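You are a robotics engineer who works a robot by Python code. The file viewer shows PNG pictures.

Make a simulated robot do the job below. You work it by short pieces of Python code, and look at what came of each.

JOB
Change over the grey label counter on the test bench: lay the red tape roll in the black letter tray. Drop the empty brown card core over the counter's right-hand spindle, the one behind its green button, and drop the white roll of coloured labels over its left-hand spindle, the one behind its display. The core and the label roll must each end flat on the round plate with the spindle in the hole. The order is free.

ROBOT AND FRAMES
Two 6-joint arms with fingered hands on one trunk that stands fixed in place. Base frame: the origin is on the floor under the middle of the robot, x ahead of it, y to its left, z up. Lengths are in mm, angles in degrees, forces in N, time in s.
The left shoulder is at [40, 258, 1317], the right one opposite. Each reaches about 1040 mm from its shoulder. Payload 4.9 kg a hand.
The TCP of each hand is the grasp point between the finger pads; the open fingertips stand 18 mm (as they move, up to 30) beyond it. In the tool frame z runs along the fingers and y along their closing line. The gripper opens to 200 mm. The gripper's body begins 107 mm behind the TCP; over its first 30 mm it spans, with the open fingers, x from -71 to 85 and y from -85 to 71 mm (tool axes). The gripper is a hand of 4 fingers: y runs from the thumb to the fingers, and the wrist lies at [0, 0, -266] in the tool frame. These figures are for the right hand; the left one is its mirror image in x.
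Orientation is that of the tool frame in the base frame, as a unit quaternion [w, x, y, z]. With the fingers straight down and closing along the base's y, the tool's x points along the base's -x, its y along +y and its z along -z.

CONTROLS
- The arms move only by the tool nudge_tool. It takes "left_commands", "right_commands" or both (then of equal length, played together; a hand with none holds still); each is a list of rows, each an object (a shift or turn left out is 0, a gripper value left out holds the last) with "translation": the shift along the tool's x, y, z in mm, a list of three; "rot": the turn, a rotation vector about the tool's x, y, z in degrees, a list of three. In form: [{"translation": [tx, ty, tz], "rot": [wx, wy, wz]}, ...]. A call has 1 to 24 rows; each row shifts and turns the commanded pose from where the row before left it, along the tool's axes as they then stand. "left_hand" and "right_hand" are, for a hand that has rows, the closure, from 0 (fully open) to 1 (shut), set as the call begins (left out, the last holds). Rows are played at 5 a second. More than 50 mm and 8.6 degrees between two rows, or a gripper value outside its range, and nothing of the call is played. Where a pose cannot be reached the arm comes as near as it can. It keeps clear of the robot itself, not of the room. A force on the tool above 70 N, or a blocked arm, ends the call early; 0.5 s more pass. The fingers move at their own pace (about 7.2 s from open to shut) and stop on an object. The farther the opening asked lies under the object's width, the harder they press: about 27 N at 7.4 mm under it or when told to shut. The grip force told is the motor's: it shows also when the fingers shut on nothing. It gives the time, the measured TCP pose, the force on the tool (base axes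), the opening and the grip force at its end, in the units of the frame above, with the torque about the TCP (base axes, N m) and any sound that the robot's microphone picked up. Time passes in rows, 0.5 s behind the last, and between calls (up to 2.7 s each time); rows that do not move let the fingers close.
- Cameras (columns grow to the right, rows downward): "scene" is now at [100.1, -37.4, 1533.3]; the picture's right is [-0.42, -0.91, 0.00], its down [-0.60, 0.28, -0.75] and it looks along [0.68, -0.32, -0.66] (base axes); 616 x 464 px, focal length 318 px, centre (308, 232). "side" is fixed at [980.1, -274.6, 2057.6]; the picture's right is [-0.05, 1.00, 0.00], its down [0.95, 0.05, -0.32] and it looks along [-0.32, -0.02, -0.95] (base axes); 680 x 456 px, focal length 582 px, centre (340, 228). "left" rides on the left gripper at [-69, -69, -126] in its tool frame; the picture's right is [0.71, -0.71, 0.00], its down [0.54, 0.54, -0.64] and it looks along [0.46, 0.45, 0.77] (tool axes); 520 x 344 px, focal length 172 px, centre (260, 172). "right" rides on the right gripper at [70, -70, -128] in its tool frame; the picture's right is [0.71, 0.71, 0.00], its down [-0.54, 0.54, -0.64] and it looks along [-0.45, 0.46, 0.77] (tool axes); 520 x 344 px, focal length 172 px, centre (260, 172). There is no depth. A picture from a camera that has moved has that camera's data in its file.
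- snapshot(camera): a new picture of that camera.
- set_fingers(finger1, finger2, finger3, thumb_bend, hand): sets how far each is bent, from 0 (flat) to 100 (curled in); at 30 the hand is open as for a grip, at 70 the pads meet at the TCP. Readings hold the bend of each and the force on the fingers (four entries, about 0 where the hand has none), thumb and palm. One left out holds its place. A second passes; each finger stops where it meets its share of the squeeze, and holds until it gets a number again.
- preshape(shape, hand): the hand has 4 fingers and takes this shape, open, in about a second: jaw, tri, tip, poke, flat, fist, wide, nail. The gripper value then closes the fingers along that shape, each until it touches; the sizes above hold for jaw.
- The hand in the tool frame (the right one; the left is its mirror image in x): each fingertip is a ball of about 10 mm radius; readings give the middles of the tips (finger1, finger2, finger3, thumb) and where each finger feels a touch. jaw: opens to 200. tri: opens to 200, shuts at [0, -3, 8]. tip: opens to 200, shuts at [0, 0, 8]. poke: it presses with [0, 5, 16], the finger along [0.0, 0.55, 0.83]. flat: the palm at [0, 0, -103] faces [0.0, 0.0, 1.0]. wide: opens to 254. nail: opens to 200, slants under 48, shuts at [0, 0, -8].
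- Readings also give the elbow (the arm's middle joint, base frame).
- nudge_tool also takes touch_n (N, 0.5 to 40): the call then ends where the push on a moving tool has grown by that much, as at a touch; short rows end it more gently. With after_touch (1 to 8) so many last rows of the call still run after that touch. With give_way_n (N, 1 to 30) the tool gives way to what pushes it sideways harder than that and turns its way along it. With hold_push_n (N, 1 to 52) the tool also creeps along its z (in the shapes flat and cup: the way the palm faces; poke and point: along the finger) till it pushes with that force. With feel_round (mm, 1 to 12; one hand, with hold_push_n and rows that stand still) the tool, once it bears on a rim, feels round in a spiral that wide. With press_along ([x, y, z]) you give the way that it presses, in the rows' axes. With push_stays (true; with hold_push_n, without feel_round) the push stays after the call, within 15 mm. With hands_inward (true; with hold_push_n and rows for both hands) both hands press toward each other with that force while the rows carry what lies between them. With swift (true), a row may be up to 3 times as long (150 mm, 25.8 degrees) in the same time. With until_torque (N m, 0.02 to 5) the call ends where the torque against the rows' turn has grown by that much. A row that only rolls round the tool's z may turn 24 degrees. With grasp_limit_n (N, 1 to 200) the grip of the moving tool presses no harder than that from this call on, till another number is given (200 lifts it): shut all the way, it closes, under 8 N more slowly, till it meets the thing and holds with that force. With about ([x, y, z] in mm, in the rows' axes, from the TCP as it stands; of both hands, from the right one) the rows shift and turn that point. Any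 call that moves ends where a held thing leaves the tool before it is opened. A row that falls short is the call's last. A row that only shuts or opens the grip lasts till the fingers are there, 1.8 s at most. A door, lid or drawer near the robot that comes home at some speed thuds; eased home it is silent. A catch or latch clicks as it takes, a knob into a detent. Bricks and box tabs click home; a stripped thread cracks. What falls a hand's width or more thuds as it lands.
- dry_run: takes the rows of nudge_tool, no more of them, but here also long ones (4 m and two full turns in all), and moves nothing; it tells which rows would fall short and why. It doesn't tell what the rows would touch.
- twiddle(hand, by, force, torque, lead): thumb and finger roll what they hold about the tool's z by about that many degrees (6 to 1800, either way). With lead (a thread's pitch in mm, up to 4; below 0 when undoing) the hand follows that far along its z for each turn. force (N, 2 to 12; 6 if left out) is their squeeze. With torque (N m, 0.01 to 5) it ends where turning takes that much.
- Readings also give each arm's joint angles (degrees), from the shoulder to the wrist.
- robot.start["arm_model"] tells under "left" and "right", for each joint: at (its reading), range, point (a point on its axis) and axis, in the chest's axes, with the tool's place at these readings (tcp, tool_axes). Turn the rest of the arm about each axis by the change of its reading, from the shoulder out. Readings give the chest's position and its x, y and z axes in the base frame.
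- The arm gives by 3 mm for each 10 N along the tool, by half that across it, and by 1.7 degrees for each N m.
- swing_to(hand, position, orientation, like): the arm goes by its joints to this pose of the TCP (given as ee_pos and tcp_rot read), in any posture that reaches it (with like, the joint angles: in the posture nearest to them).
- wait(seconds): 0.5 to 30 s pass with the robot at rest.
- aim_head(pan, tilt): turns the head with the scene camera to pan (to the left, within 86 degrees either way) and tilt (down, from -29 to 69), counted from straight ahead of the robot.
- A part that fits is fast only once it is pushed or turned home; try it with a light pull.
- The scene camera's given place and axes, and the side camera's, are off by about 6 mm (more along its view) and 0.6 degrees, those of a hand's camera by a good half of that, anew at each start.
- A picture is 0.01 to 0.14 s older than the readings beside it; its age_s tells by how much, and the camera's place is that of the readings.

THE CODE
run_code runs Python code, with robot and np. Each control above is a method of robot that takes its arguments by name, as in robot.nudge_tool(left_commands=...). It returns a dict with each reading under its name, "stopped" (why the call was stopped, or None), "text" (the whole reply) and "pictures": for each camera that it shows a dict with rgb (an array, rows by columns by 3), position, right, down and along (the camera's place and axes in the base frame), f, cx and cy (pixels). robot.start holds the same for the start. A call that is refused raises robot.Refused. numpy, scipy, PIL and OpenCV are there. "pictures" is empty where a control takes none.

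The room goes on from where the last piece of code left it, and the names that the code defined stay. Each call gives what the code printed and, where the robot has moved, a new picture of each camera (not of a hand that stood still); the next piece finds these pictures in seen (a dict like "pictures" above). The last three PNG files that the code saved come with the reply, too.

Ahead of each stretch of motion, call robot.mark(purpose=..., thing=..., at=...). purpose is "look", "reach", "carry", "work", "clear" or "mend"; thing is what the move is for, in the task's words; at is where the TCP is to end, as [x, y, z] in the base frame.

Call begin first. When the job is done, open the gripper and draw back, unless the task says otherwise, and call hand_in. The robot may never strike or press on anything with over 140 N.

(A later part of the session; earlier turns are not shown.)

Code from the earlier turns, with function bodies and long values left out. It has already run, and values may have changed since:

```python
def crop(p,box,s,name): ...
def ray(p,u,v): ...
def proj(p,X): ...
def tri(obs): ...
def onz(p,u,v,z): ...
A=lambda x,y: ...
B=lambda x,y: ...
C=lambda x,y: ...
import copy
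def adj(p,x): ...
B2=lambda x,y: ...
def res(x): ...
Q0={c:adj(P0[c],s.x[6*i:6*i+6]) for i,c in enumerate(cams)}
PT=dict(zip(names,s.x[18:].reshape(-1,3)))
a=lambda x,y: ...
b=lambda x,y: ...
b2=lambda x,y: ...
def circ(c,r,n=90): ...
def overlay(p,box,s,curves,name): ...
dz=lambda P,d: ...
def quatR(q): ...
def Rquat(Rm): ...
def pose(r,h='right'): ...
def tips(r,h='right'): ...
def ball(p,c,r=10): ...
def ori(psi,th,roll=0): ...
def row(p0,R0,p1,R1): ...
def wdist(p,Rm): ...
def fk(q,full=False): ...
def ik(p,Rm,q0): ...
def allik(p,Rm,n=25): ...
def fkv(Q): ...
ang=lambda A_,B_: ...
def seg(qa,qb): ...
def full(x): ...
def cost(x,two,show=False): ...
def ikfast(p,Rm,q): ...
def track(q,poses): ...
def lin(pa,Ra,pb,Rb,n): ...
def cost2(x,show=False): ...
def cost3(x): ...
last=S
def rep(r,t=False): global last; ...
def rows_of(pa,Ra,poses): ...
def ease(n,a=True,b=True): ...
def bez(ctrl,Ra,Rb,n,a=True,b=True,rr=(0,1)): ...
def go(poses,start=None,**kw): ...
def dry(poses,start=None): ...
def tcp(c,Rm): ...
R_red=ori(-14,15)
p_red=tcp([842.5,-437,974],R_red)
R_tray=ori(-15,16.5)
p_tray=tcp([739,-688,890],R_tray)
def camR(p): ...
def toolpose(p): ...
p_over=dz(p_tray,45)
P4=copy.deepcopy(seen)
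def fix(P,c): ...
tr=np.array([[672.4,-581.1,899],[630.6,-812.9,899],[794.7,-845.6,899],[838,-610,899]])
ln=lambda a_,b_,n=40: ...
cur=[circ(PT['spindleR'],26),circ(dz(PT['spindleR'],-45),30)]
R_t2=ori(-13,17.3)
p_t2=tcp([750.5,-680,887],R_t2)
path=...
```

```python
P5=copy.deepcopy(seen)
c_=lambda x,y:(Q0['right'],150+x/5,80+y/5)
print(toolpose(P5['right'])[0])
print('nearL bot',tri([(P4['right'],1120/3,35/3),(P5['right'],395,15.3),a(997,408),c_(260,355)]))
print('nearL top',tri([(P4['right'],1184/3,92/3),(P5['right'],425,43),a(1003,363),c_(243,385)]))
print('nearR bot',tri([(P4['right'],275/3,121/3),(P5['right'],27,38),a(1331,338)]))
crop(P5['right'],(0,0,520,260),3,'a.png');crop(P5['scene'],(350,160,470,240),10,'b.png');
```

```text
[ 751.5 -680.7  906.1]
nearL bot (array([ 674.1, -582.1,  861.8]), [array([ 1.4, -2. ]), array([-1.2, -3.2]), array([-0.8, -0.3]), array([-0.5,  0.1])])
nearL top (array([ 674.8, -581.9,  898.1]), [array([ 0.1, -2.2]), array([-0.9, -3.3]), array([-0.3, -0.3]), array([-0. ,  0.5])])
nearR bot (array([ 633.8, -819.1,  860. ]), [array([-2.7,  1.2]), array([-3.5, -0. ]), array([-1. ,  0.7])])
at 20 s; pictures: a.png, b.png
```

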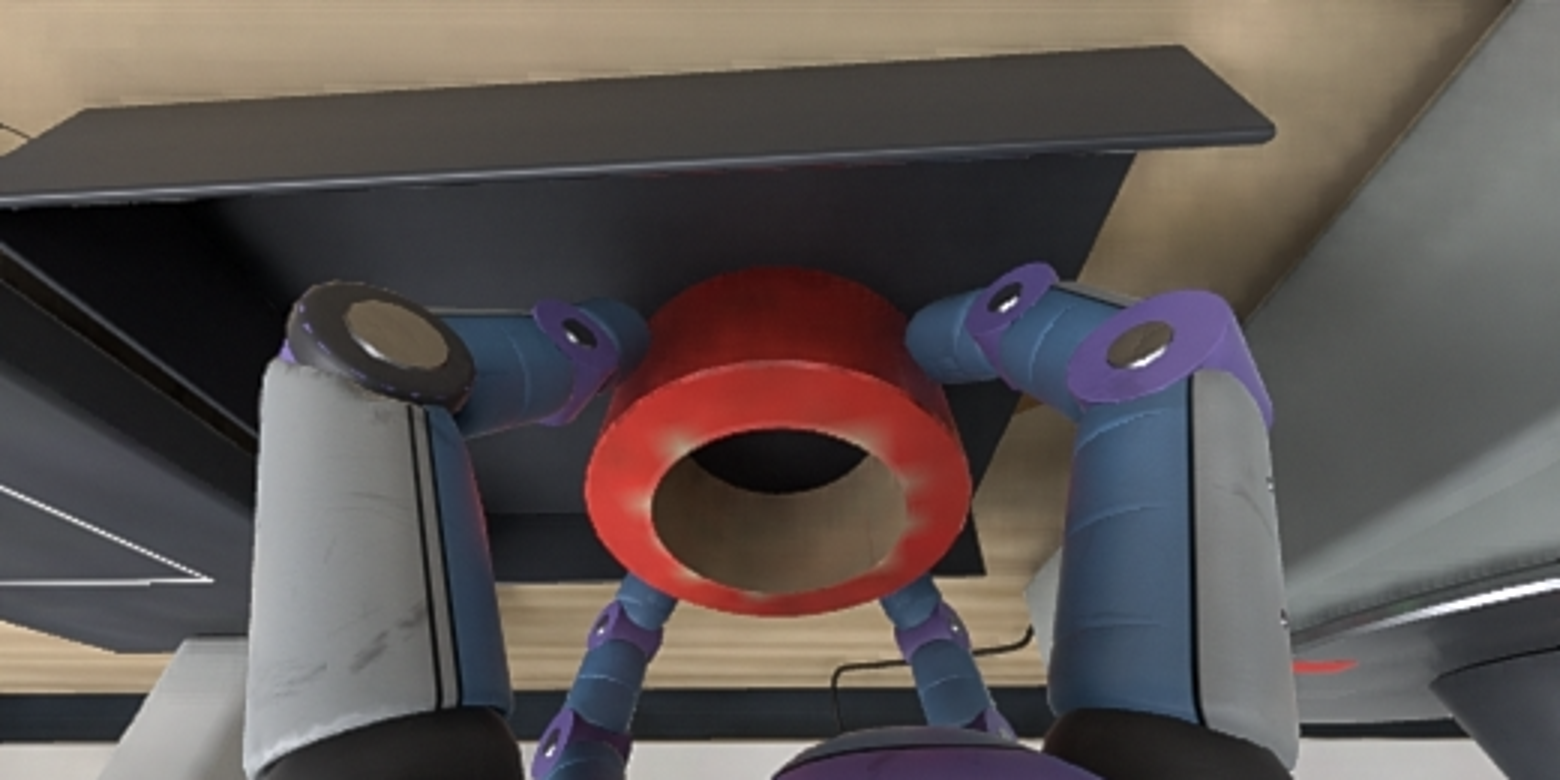

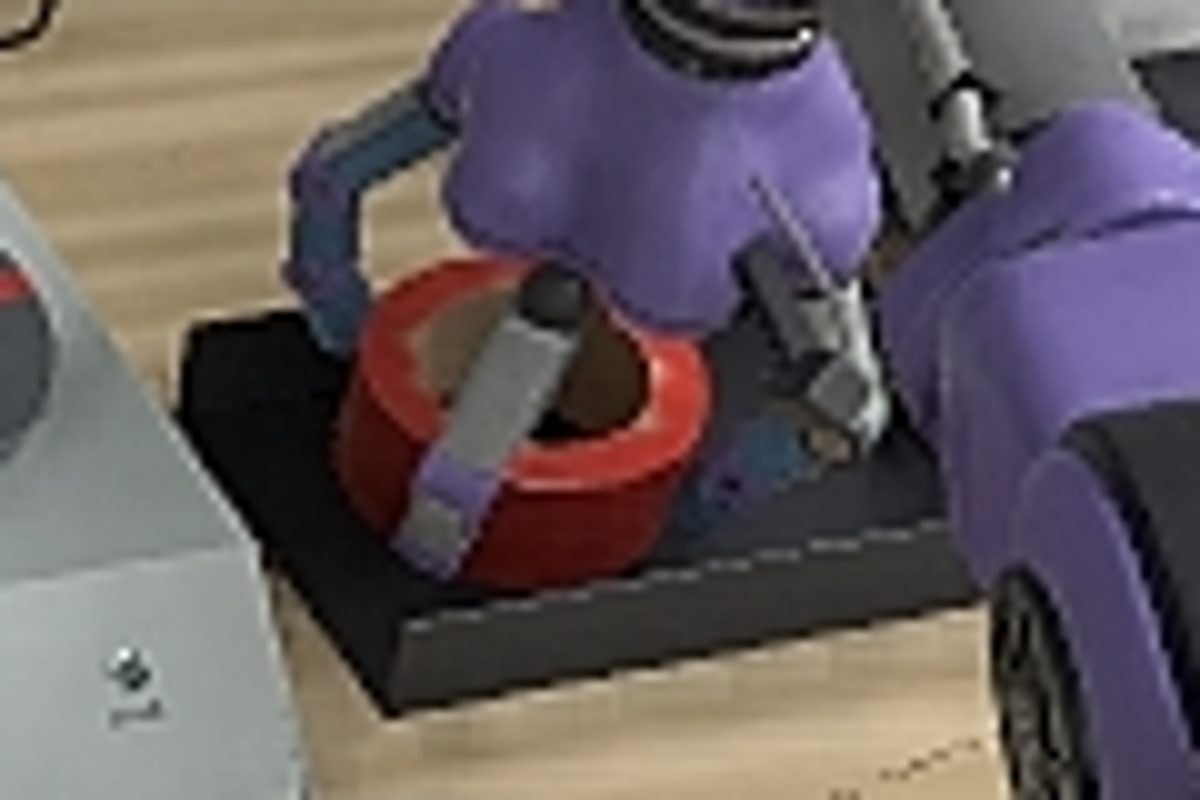

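```python
pc,Rc=pose(last)
p_set=dz(pc,-4.5)
go([(p_set,Rc)],(pc,Rc))
R_core=ori(4,19.2);p_core=tcp([888.5,-181.5,975.5],R_core);print(wdist(p_core,R_core))
robot.mark(purpose='clear',thing='red tape roll',at=dz(p_set,50).tolist())
rep(robot.nudge_tool(right_commands=[{}],right_hand=0.375))
p_pre=dz(p_core,70)
path=[(dz(p_set,h),Rc) for h in (8,24,48)]+bez([dz(p_set,48),dz(p_set,190),[790,-560,1110],[865,-260,1110],dz(p_core,120),p_pre],Rc,R_core,18,a=False)
print(np.array([p for p,_ in path]).round().tolist())
if last['right_finger_gap']>120 and dry(path,(p_set,Rc)):
    robot.mark(purpose='reach',thing='empty brown card core',at=p_core.tolist())
    go(path,(p_set,Rc))
```

```text
t 20.0 stop None p [ 750.8 -680.3  903.8] z [0.293, -0.074, -0.953] F [0.3, 0.5, 6.1] T [0.02, 0.29, 0.0] gap 106.7 gf 14.6 ff [12.1, 10.4, 11.2, 0.0, 11.8, 0.0] q [60.2, 32.7, 0.0, 25.8, 45.6, -86.8, -36.6] tips [[62.0, 0.3, 8.0], [0.0, 61.7, 7.3], [-61.9, -0.4, 8.1], [0.1, -62.6, 8.9]]
    right_touch [[56.1, -1.1, 8.2], [0.4, 54.7, 7.5], [-54.8, -0.1, 6.8], [-0.2, -55.5, 7.4]]
    right joints allow a turn about the tool's z of [210.0, -130.0]
766.3415326803922
t 21.9 stop None p [ 748.9 -680.8  905.1] z [0.293, -0.074, -0.953] F [0.5, -0.5, -0.3] T [0.03, 0.02, 0.02] gap 125.4 gf 0.1 ff [0.1, 0.0, 0.0, 0.0, 0.0, 0.1] q [59.6, 32.8, 0.0, 26.9, 46.2, -87.5, -36.1] tips [[72.7, -0.5, 7.6], [-0.6, 71.9, 7.8], [-71.4, -0.8, 8.5], [0.4, -73.2, 7.6]]
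    left_mean force [0.03, -0.15, 0.03]
    right_mean force [0.08, -0.16, 0.09]
    right joints allow a turn about the tool's z of [210.0, -130.0]
[[750.0, -680.0, 909.0], [750.0, -680.0, 925.0], [750.0, -680.0, 949.0], [751.0, -677.0, 984.0], [755.0, -663.0, 1017.0], [762.0, -640.0, 1042.0], [770.0, -611.0, 1061.0], [780.0, -579.0, 1073.0], [789.0, -546.0, 1083.0], [798.0, -513.0, 1089.0], [807.0, -479.0, 1094.0], [817.0, -445.0, 1097.0], [826.0, -411.0, 1099.0], [835.0, -376.0, 1101.0], [844.0, -342.0, 1101.0], [853.0, -308.0, 1100.0], [862.0, -273.0, 1097.0], [871.0, -239.0, 1093.0], [879.0, -206.0, 1084.0], [885.0, -185.0, 1067.0], [886.0, -182.0, 1053.0]]
every row is in reach
right fingertips at the last pose, as now bent (base frame): [[835.0, -134.0, 1031.0], [933.0, -127.0, 1065.0], [939.0, -230.0, 1064.0], [843.0, -237.0, 1030.0]]
t 26.6 stop None p [ 884.  -181.5 1056.1] z [0.321, 0.025, -0.947] F [0.2, 0.1, 0.8] T [0.0, 0.05, -0.01] gap 125.1 gf 0.1 ff [0.0, 0.1, 0.0, 0.0, 0.0, 0.0] q [74.1, -5.5, 0.0, 29.3, 30.0, -102.0, -12.2] tips [[72.7, -0.5, 7.6], [-0.1, 71.3, 8.4], [-71.4, -0.8, 8.5], [0.4, -73.2, 7.6]]
    right joints allow a turn about the tool's z of [180.0, -160.0]
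at 27 s; pictures: scene, right, side
```

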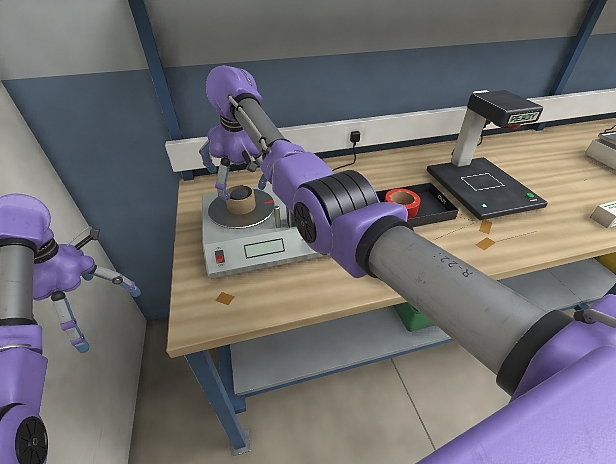

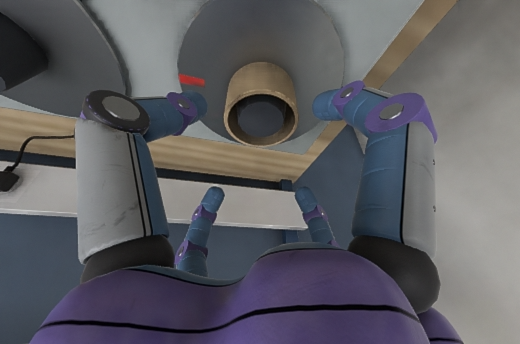

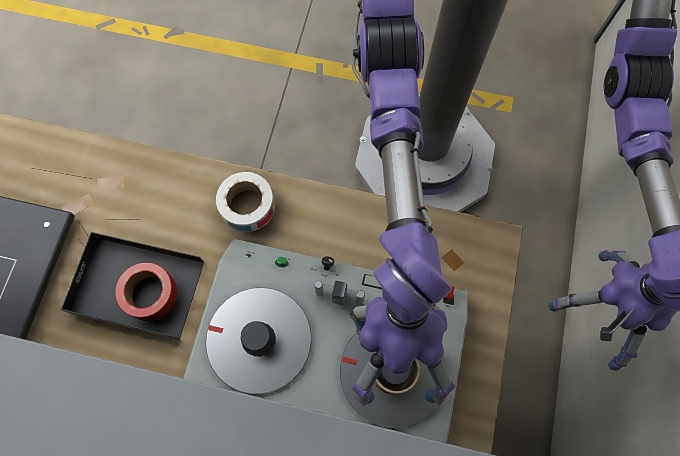

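```python
P6=copy.deepcopy(seen);print(toolpose(P6['right'])[0])
Co=np.array([888.5,-181.5,996]);SL=np.array([888,-181.5,995.]);SR=np.array([840.7,-438.1,995.])
cur=[circ(Co,42.5),circ(Co,37.5),circ(dz(Co,-47),42.5),circ(SL,26),circ(dz(SL,-46),98),circ(dz(SR,-46),98),circ(dz(SR,-46),32.5),circ(SR,26)]
overlay(P6['right'],(0,0,380,230),4,cur+[ball(P6['right'],t) for t in tips(last)],'a.png');
overlay(P6['right'],(200,40,320,160),9,cur,'b.png');
```

```text
[ 885.6 -180.8 1056.5]
at 27 s; pictures: a.png, b.png
```

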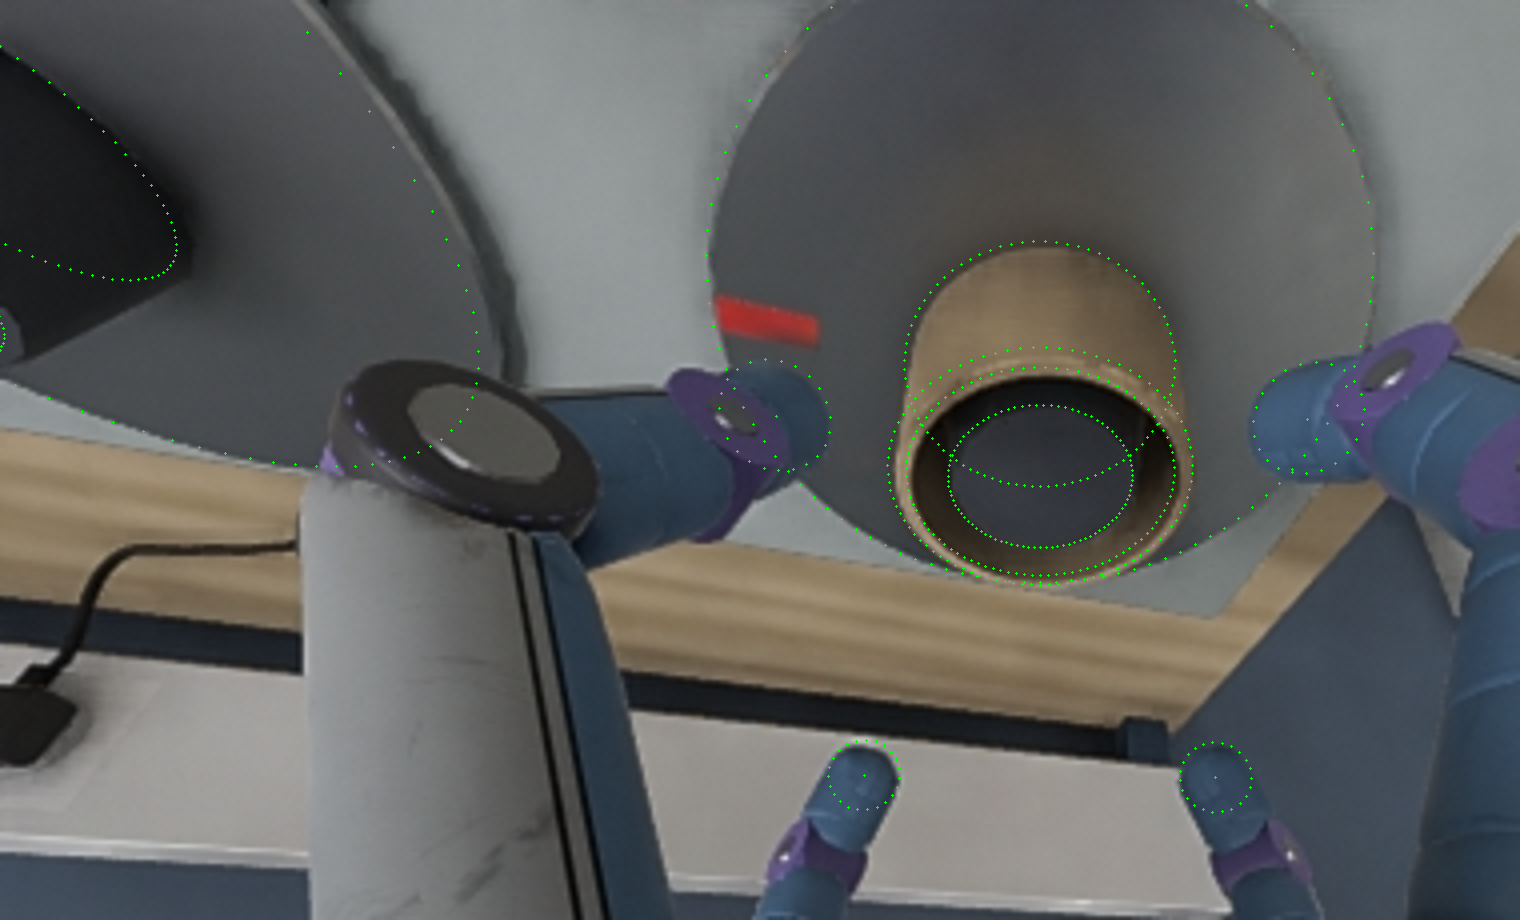

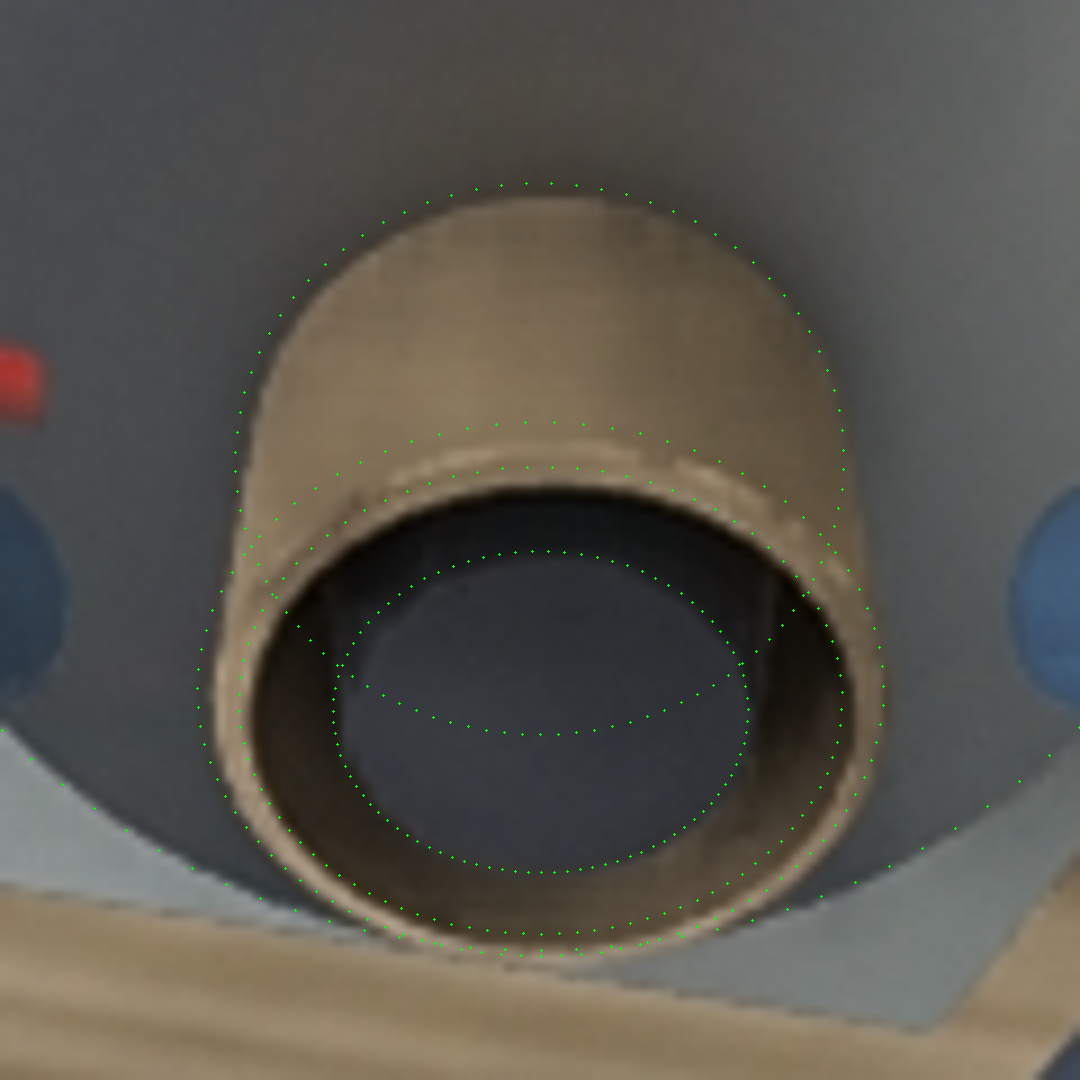

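```python
pc,Rc=pose(last)
R_core=ori(4,19.2);p_core=tcp([888.7,-181,976],R_core)
robot.mark(purpose='reach',thing='empty brown card core',at=p_core.tolist())
go(bez([pc,dz(p_core,40),p_core],Rc,R_core,6),right_hand=0.49)
print(tips(last))
if not last['stopped'] and np.linalg.norm(last['right_ft_force'])<4:
    rep(robot.nudge_tool(right_commands=[{}],right_hand=0.66,grasp_limit_n=10))
    print(tips(last))
```

```text
t 28.1 stop None p [ 888.8 -181.5  983.8] z [0.329, 0.022, -0.944] F [0.0, -0.2, 0.0] T [0.04, 0.0, 0.03] gap 101.3 gf 0.1 ff [0.0, 0.1, 0.0, 0.0, 0.1, 0.0] q [70.9, -5.4, 0.0, 24.8, 24.9, -91.4, -16.8] tips [[61.0, 0.6, 8.2], [0.3, 61.1, 8.1], [-61.0, -0.1, 7.8], [0.0, -60.9, 8.2]]
    right joints allow a turn about the tool's z of [190.0, -150.0]
[[ 848.3 -140.6  962. ]
 [ 929.  -135.2  990.3]
 [ 934.9 -221.7  990.6]
 [ 853.9 -227.   961.9]]
t 29.3 stop None p [ 888.7 -181.7  983.7] z [0.329, 0.022, -0.944] F [0.1, 0.0, 0.0] T [-0.03, 0.01, 0.02] gap 81.1 gf 10.3 ff [8.3, 8.3, 7.4, 0.0, 7.4, 0.1] q [70.9, -5.4, 0.0, 24.8, 24.9, -91.4, -16.8] tips [[49.8, 0.1, 7.4], [-0.4, 49.4, 6.8], [-49.0, 0.1, 7.5], [0.0, -49.4, 8.0]]
    left_mean force [0.08, 0.07, 0.04]
    right_mean force [-0.15, -0.06, 0.14]
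    right_touch [[43.5, 0.0, 9.1], [0.4, 41.5, 5.2], [-41.8, 0.4, 5.8], [0.3, -42.0, 8.5]]
    right joints allow a turn about the tool's z of [190.0, -150.0]
[[ 855.6 -148.6  965.1]
 [ 921.8 -144.7  988.9]
 [ 926.2 -213.8  988.1]
 [ 860.8 -218.6  964.7]]
at 29 s; pictures: scene, right, side
```

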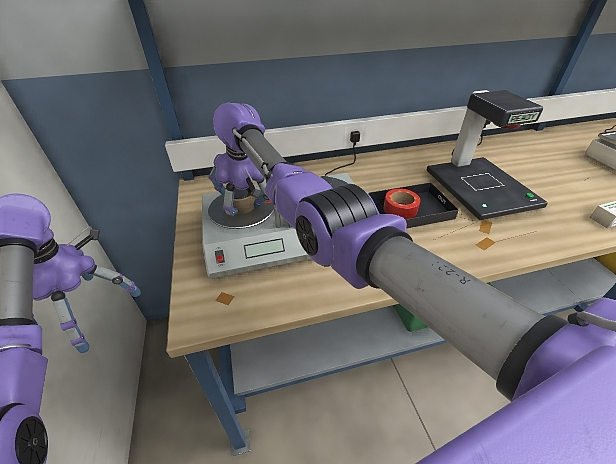

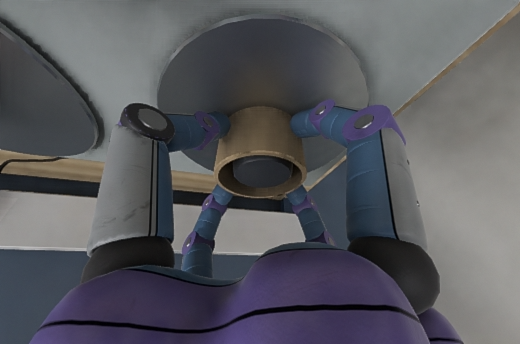

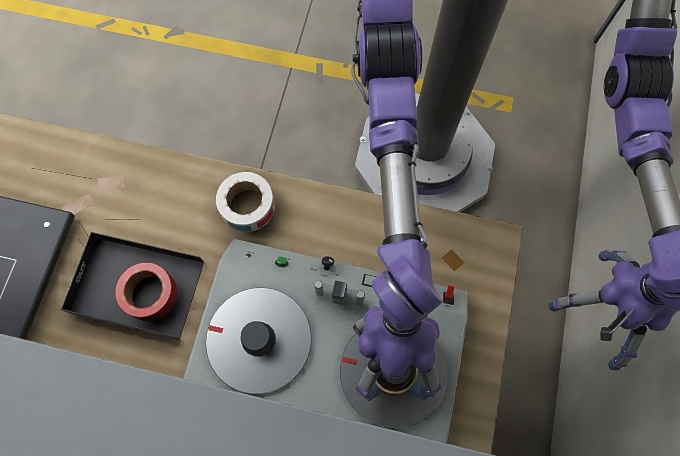

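```python
P7=copy.deepcopy(seen);r7=last
pc,Rc=pose(last)
R_c2=ori(-4,19.2);p_c2=tcp([842,-437,976],R_c2)
robot.mark(purpose='carry',thing='empty brown card core',at=p_c2.tolist())
pl=pc+[-1.5,0,0]
path=[(dz(pl,h),Rc) for h in (5,14,27,43,60)]+bez([dz(pl,60),dz(pl,105),dz(p_c2,105),dz(p_c2,60)],Rc,R_c2,11,a=False)
if dry(path): go(path)
```

```text
every row is in reach
right fingertips at the last pose, as now bent (base frame): [[811.0, -400.0, 1022.0], [876.0, -405.0, 1047.0], [872.0, -474.0, 1046.0], [807.0, -470.0, 1023.0]]
t 33.0 stop None p [ 840.7 -437.  1042.6] z [0.336, -0.018, -0.942] F [-1.1, 0.2, 0.0] T [0.0, -0.02, 0.01] gap 81.2 gf 10.1 ff [7.5, 7.6, 7.1, 0.0, 7.6, 0.1] q [62.6, 15.2, 0.0, 47.6, 46.4, -111.6, -15.4] tips [[49.8, 0.1, 7.4], [0.0, 50.1, 8.3], [-49.0, 0.1, 7.5], [0.0, -49.4, 8.0]]
    right_touch [[43.4, -1.5, 9.8], [-0.1, 41.7, 5.5], [-41.7, -1.0, 6.1], [0.2, -42.4, 8.6]]
    right joints allow a turn about the tool's z of [180.0, -150.0]
at 33 s; pictures: scene, right, side
```

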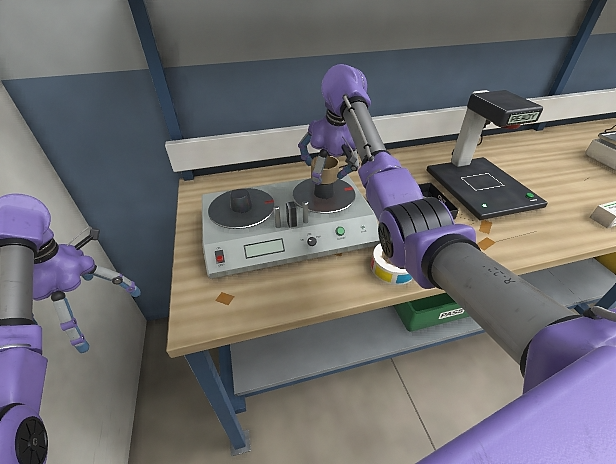

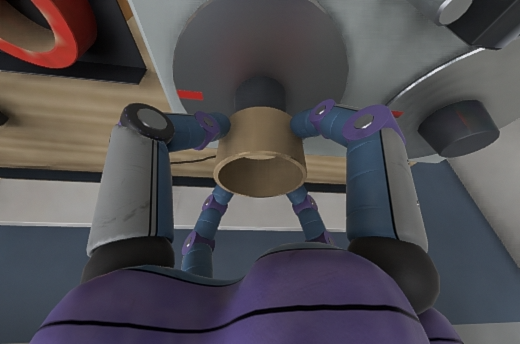

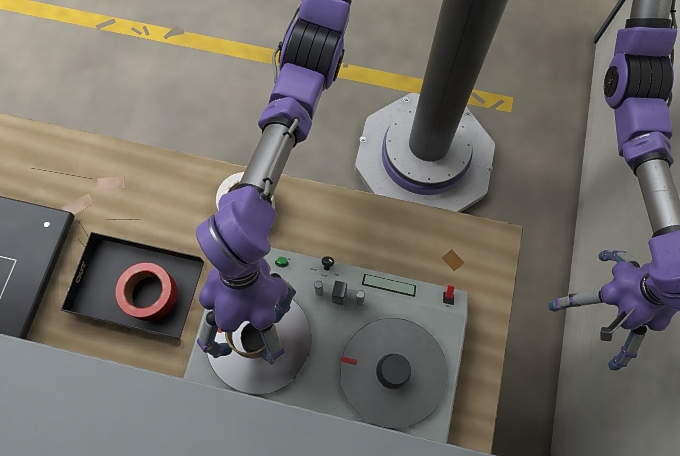

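```python
P8=copy.deepcopy(seen);cc=tips(last).mean(0);print(cc)
SR=np.array([841.5,-437,995.5]);SL=np.array([889,-181,995.5])
cur=[circ(dz(cc,20),41.7),circ(dz(cc,-27.5),41.7),circ(SL,26),circ(dz(SL,-46),98),circ(dz(SL,-46),32.5),circ(dz(SR,-46),98),circ(dz(SR,-46),32.5),circ(SR,26)]
overlay(P8['right'],(150,0,520,230),4,cur,'a.png');
overlay(fix(P8,'side'),(190,280,320,400),8,cur,'b.png');overlay(fix(P8,'scene'),(285,135,365,220),12,cur,'c.png');
```

```text
[ 843.4 -436.8 1035.3]
at 33 s; pictures: a.png, b.png, c.png
```

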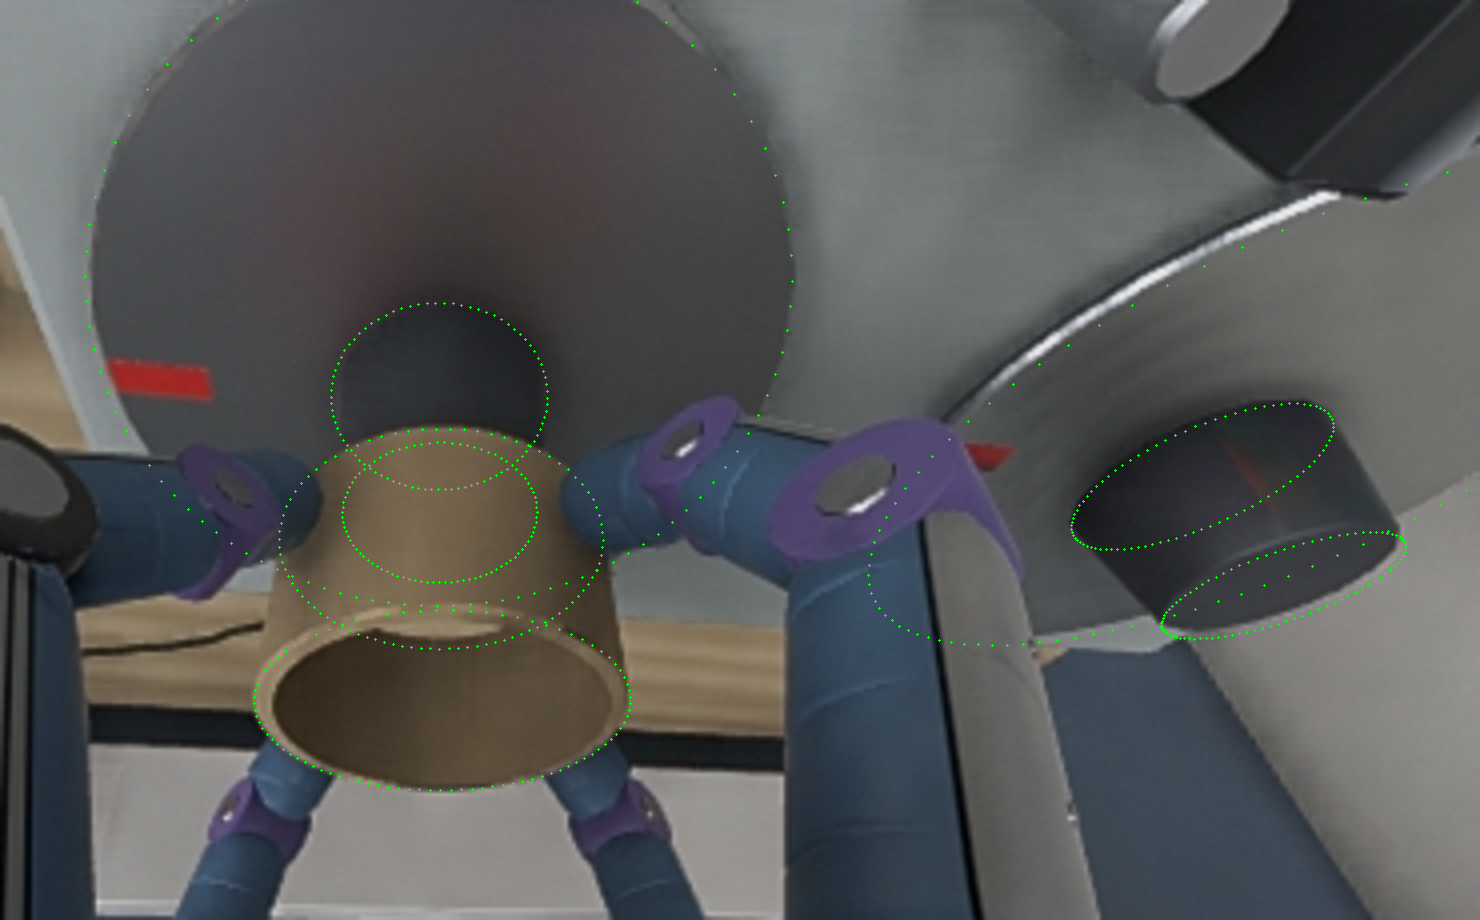

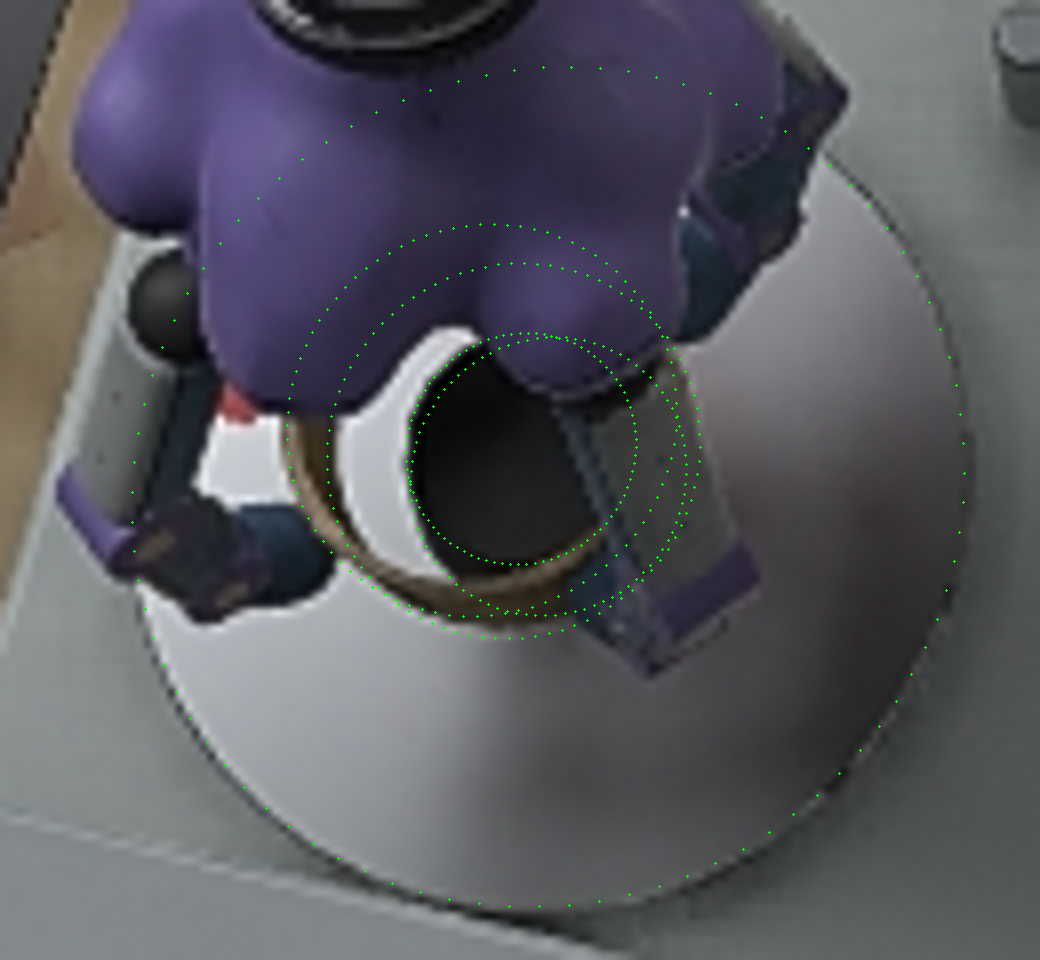

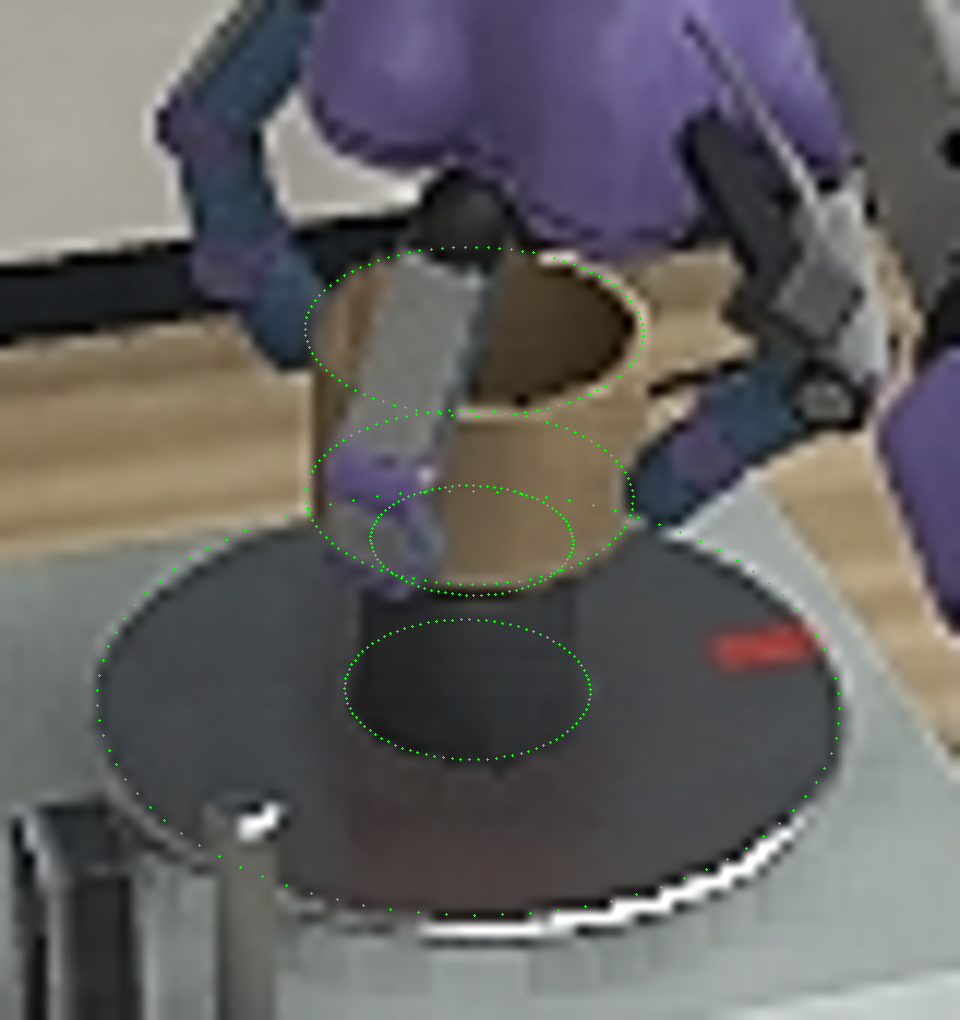

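```python
pc,Rc=pose(last)
pe=np.array([pc[0]-1,pc[1],983.5])
robot.mark(purpose='carry',thing='empty brown card core',at=pe.tolist())
go([(dz(pe,h),Rc) for h in (50,40,30,20,10,6,3,1,-1,-3)],touch_n=3)
print(tips(last).mean(0))
```

```text
t 36.6 stop stopped in row 10 (right hand): the force on the tool changed by as much as was asked; the commanded pose now lies on the row's line, as far along as the tool got p [ 839.5 -436.7  982.5] z [0.334, -0.017, -0.942] F [-0.3, 0.0, 0.6] T [-0.02, 0.05, 0.03] gap 81.8 gf 10.3 ff [7.6, 7.0, 7.1, 0.0, 8.0, 0.1] q [58.8, 15.0, 0.0, 45.9, 43.2, -104.1, -19.2] tips [[49.8, 0.1, 7.4], [0.0, 50.1, 8.3], [-49.9, -0.6, 7.5], [0.0, -49.4, 8.0]]
    right_touch [[42.6, -1.2, 8.4], [0.0, 42.1, 5.6], [-42.2, -0.4, 5.6], [0.5, -41.9, 8.3]]
    right joints allow a turn about the tool's z of [190.0, -150.0]
    stopped in row 10 (right hand) the force on the tool changed by as much as was asked; the commanded pose now lies on the row's line, as far along as the tool got
[ 842.2 -436.8  975.2]
at 37 s; pictures: scene, right, side
```

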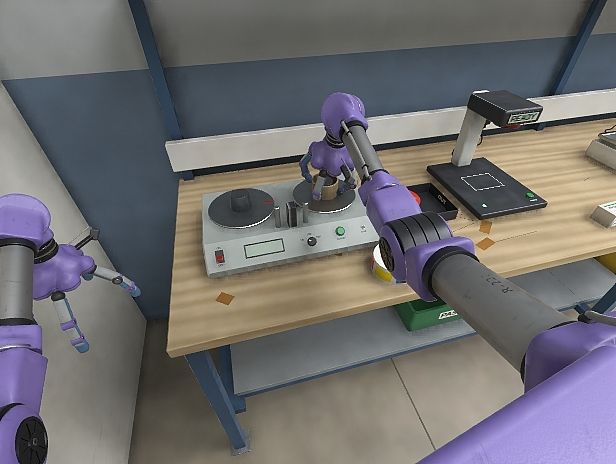

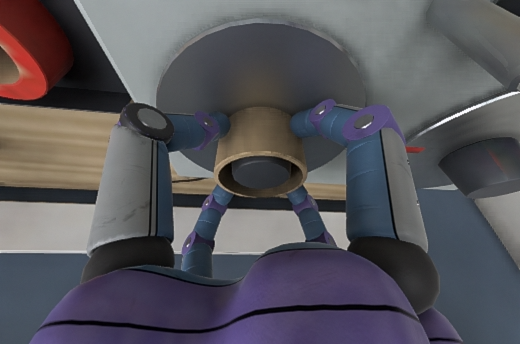

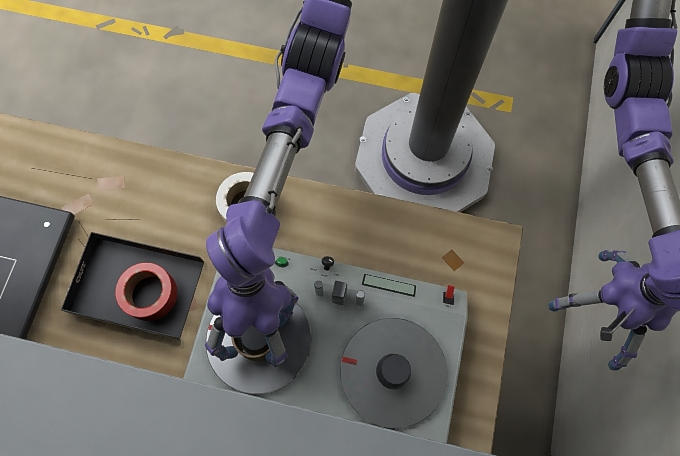

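```python
P9=copy.deepcopy(seen)
pc,Rc=pose(last)
R_lab=ori(-8,15);p_lab=tcp([542.5,-501,889],R_lab);p_pre=dz(p_lab,70)
mk=lambda pc,Rc:[(dz(pc,h),Rc) for h in (8,24,46)]+bez([dz(pc,46),dz(pc,100),dz(p_lab,190),dz(p_lab,130),p_pre],Rc,R_lab,14,a=False)
path=mk(pc,Rc)
print(np.c_[np.array([p for p,_ in path]),track(last['right_joint angles'],path)])
if dry(path+[(p_lab,R_lab)]):
    robot.mark(purpose='clear',thing='empty brown card core',at=dz(pc,46).tolist())
    rep(robot.nudge_tool(right_commands=[{}],right_hand=0.52))
    if last['right_finger_gap']>92:
        robot.mark(purpose='reach',thing='white roll of coloured labels',at=p_lab.tolist())
        go(mk(*pose(last)),right_hand=0.32)
```

```text
[[ 839.5 -436.7  990.5   59.5   15.     0.    45.9   43.6 -104.9  -18.9    0. ]
 [ 839.5 -436.7 1006.5   60.4   15.1    0.    46.6   44.5 -107.1  -17.8    0. ]
 [ 839.5 -436.7 1028.5   61.8   15.1    0.    47.3   45.7 -110.   -16.3    0. ]
 [ 821.7 -440.5 1048.2   59.7   16.3    0.    54.    50.6 -117.2  -11.6    0. ]
 [ 795.6 -446.1 1057.1   55.8   18.1    0.    62.1   57.  -124.5   -6.1    0. ]
 [ 768.5 -451.9 1062.3   52.1   20.2    0.    69.4   63.7 -131.    -0.5    0. ]
 [ 741.1 -457.8 1065.1   48.4   22.7    0.    76.    70.6 -136.6    5.2    0. ]
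 [ 713.5 -463.7 1066.2   44.8   25.6    0.    82.    77.7 -141.5   10.9    0. ]
 [ 686.  -469.6 1065.6   41.    28.9    0.    87.6   84.7 -145.1   16.4    0. ]
 [ 658.5 -475.4 1063.3   37.    32.9    0.    92.7   91.1 -147.    21.     0. ]
 [ 631.2 -481.3 1059.    32.7   37.5    0.    97.5   96.1 -146.3   24.     0. ]
 [ 604.5 -487.  1052.1   27.7   43.     0.   101.8   99.2 -142.4   25.     0. ]
 [ 579.1 -492.4 1041.3   21.9   49.5    0.   105.7  100.4 -135.1   23.9    0. ]
 [ 557.  -497.2 1024.6   15.3   56.4    0.   108.8   99.8 -125.    21.3    0. ]
 [ 543.6 -500.  1000.3    9.5   60.6    0.   110.1   97.4 -116.4   18.6    0. ]
 [ 540.6 -500.7  978.     7.1   59.9    0.   109.7   94.4 -113.5   16.9    0. ]
 [ 540.4 -500.7  966.7    6.5   58.7    0.   109.3   92.8 -112.9   16.1    0. ]]
every row is in reach
right fingertips at the last pose, as now bent (base frame): [[512.0, -461.0, 880.0], [579.0, -471.0, 898.0], [568.0, -540.0, 899.0], [502.0, -530.0, 880.0]]
t 37.5 stop None p [ 839.7 -436.5  982.2] z [0.334, -0.017, -0.942] F [0.0, 0.1, 0.5] T [-0.02, -0.01, 0.02] gap 96.7 gf 0.0 ff [0.0, 0.1, 0.0, 0.0, 0.0, 0.0] q [58.8, 15.0, 0.0, 46.0, 43.2, -104.0, -19.2] tips [[57.7, -0.3, 8.2], [0.0, 57.4, 8.5], [-56.7, 0.2, 8.1], [0.4, -56.6, 7.6]]
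    left_mean force [0.14, -0.37, 0.01]
    right_mean force [-0.16, -0.18, 0.72]
    right joints allow a turn about the tool's z of [190.0, -150.0]
t 41.4 stop None p [ 539.4 -500.9  967.3] z [0.257, -0.04, -0.966] F [-0.5, -0.3, -1.1] T [0.05, 0.04, 0.02] gap 134.7 gf 0.1 ff [0.0, 0.0, 0.0, 0.2, 0.1, 0.0] q [6.1, 59.3, 0.0, 109.6, 92.9, -112.6, 16.3] tips [[77.5, 0.0, 8.0], [-0.4, 77.3, 8.1], [-78.2, -0.6, 8.1], [0.2, -76.9, 7.4]]
    right joints allow a turn about the tool's z of [150.0, -180.0]
at 41 s; pictures: scene, right, side
```

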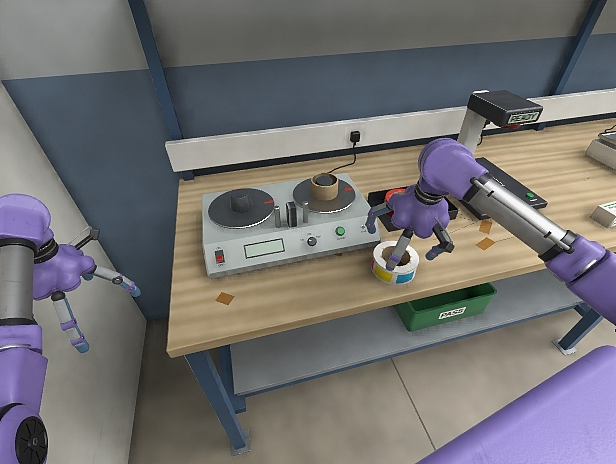

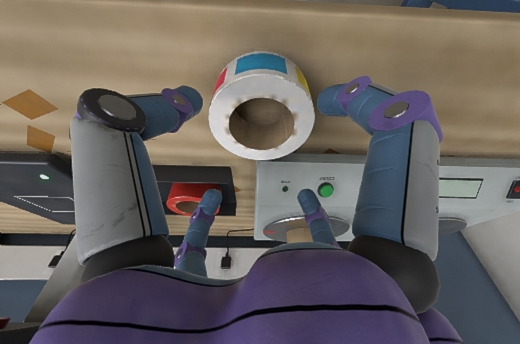

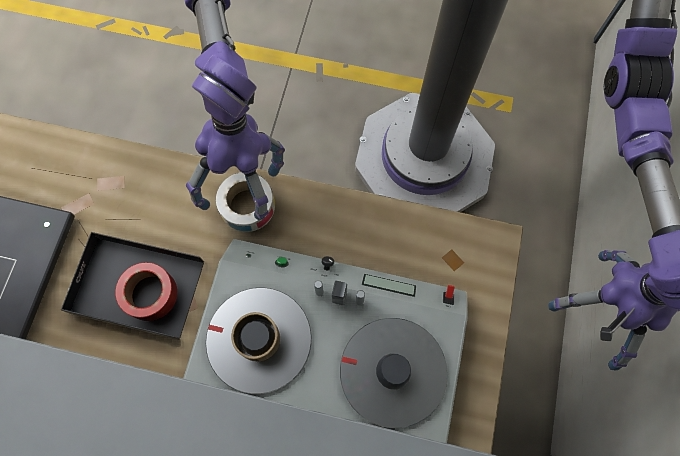

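```python
P10=copy.deepcopy(seen);print(toolpose(P10['right'])[0])
L=np.array([543.5,-501,909.])
cur=[circ(L,59),circ(L,37.5),circ(dz(L,-47),59),circ(dz(L,-47),37.5)]
overlay(P10['right'],(190,35,330,175),8,cur,'a.png');
overlay(Q0['side'],(205,160,290,245),11,cur,'b.png');overlay(Q0['scene'],(360,230,430,295),14,cur,'c.png');
```

```text
[ 539.4 -500.7  967. ]
at 41 s; pictures: a.png, b.png, c.png
```

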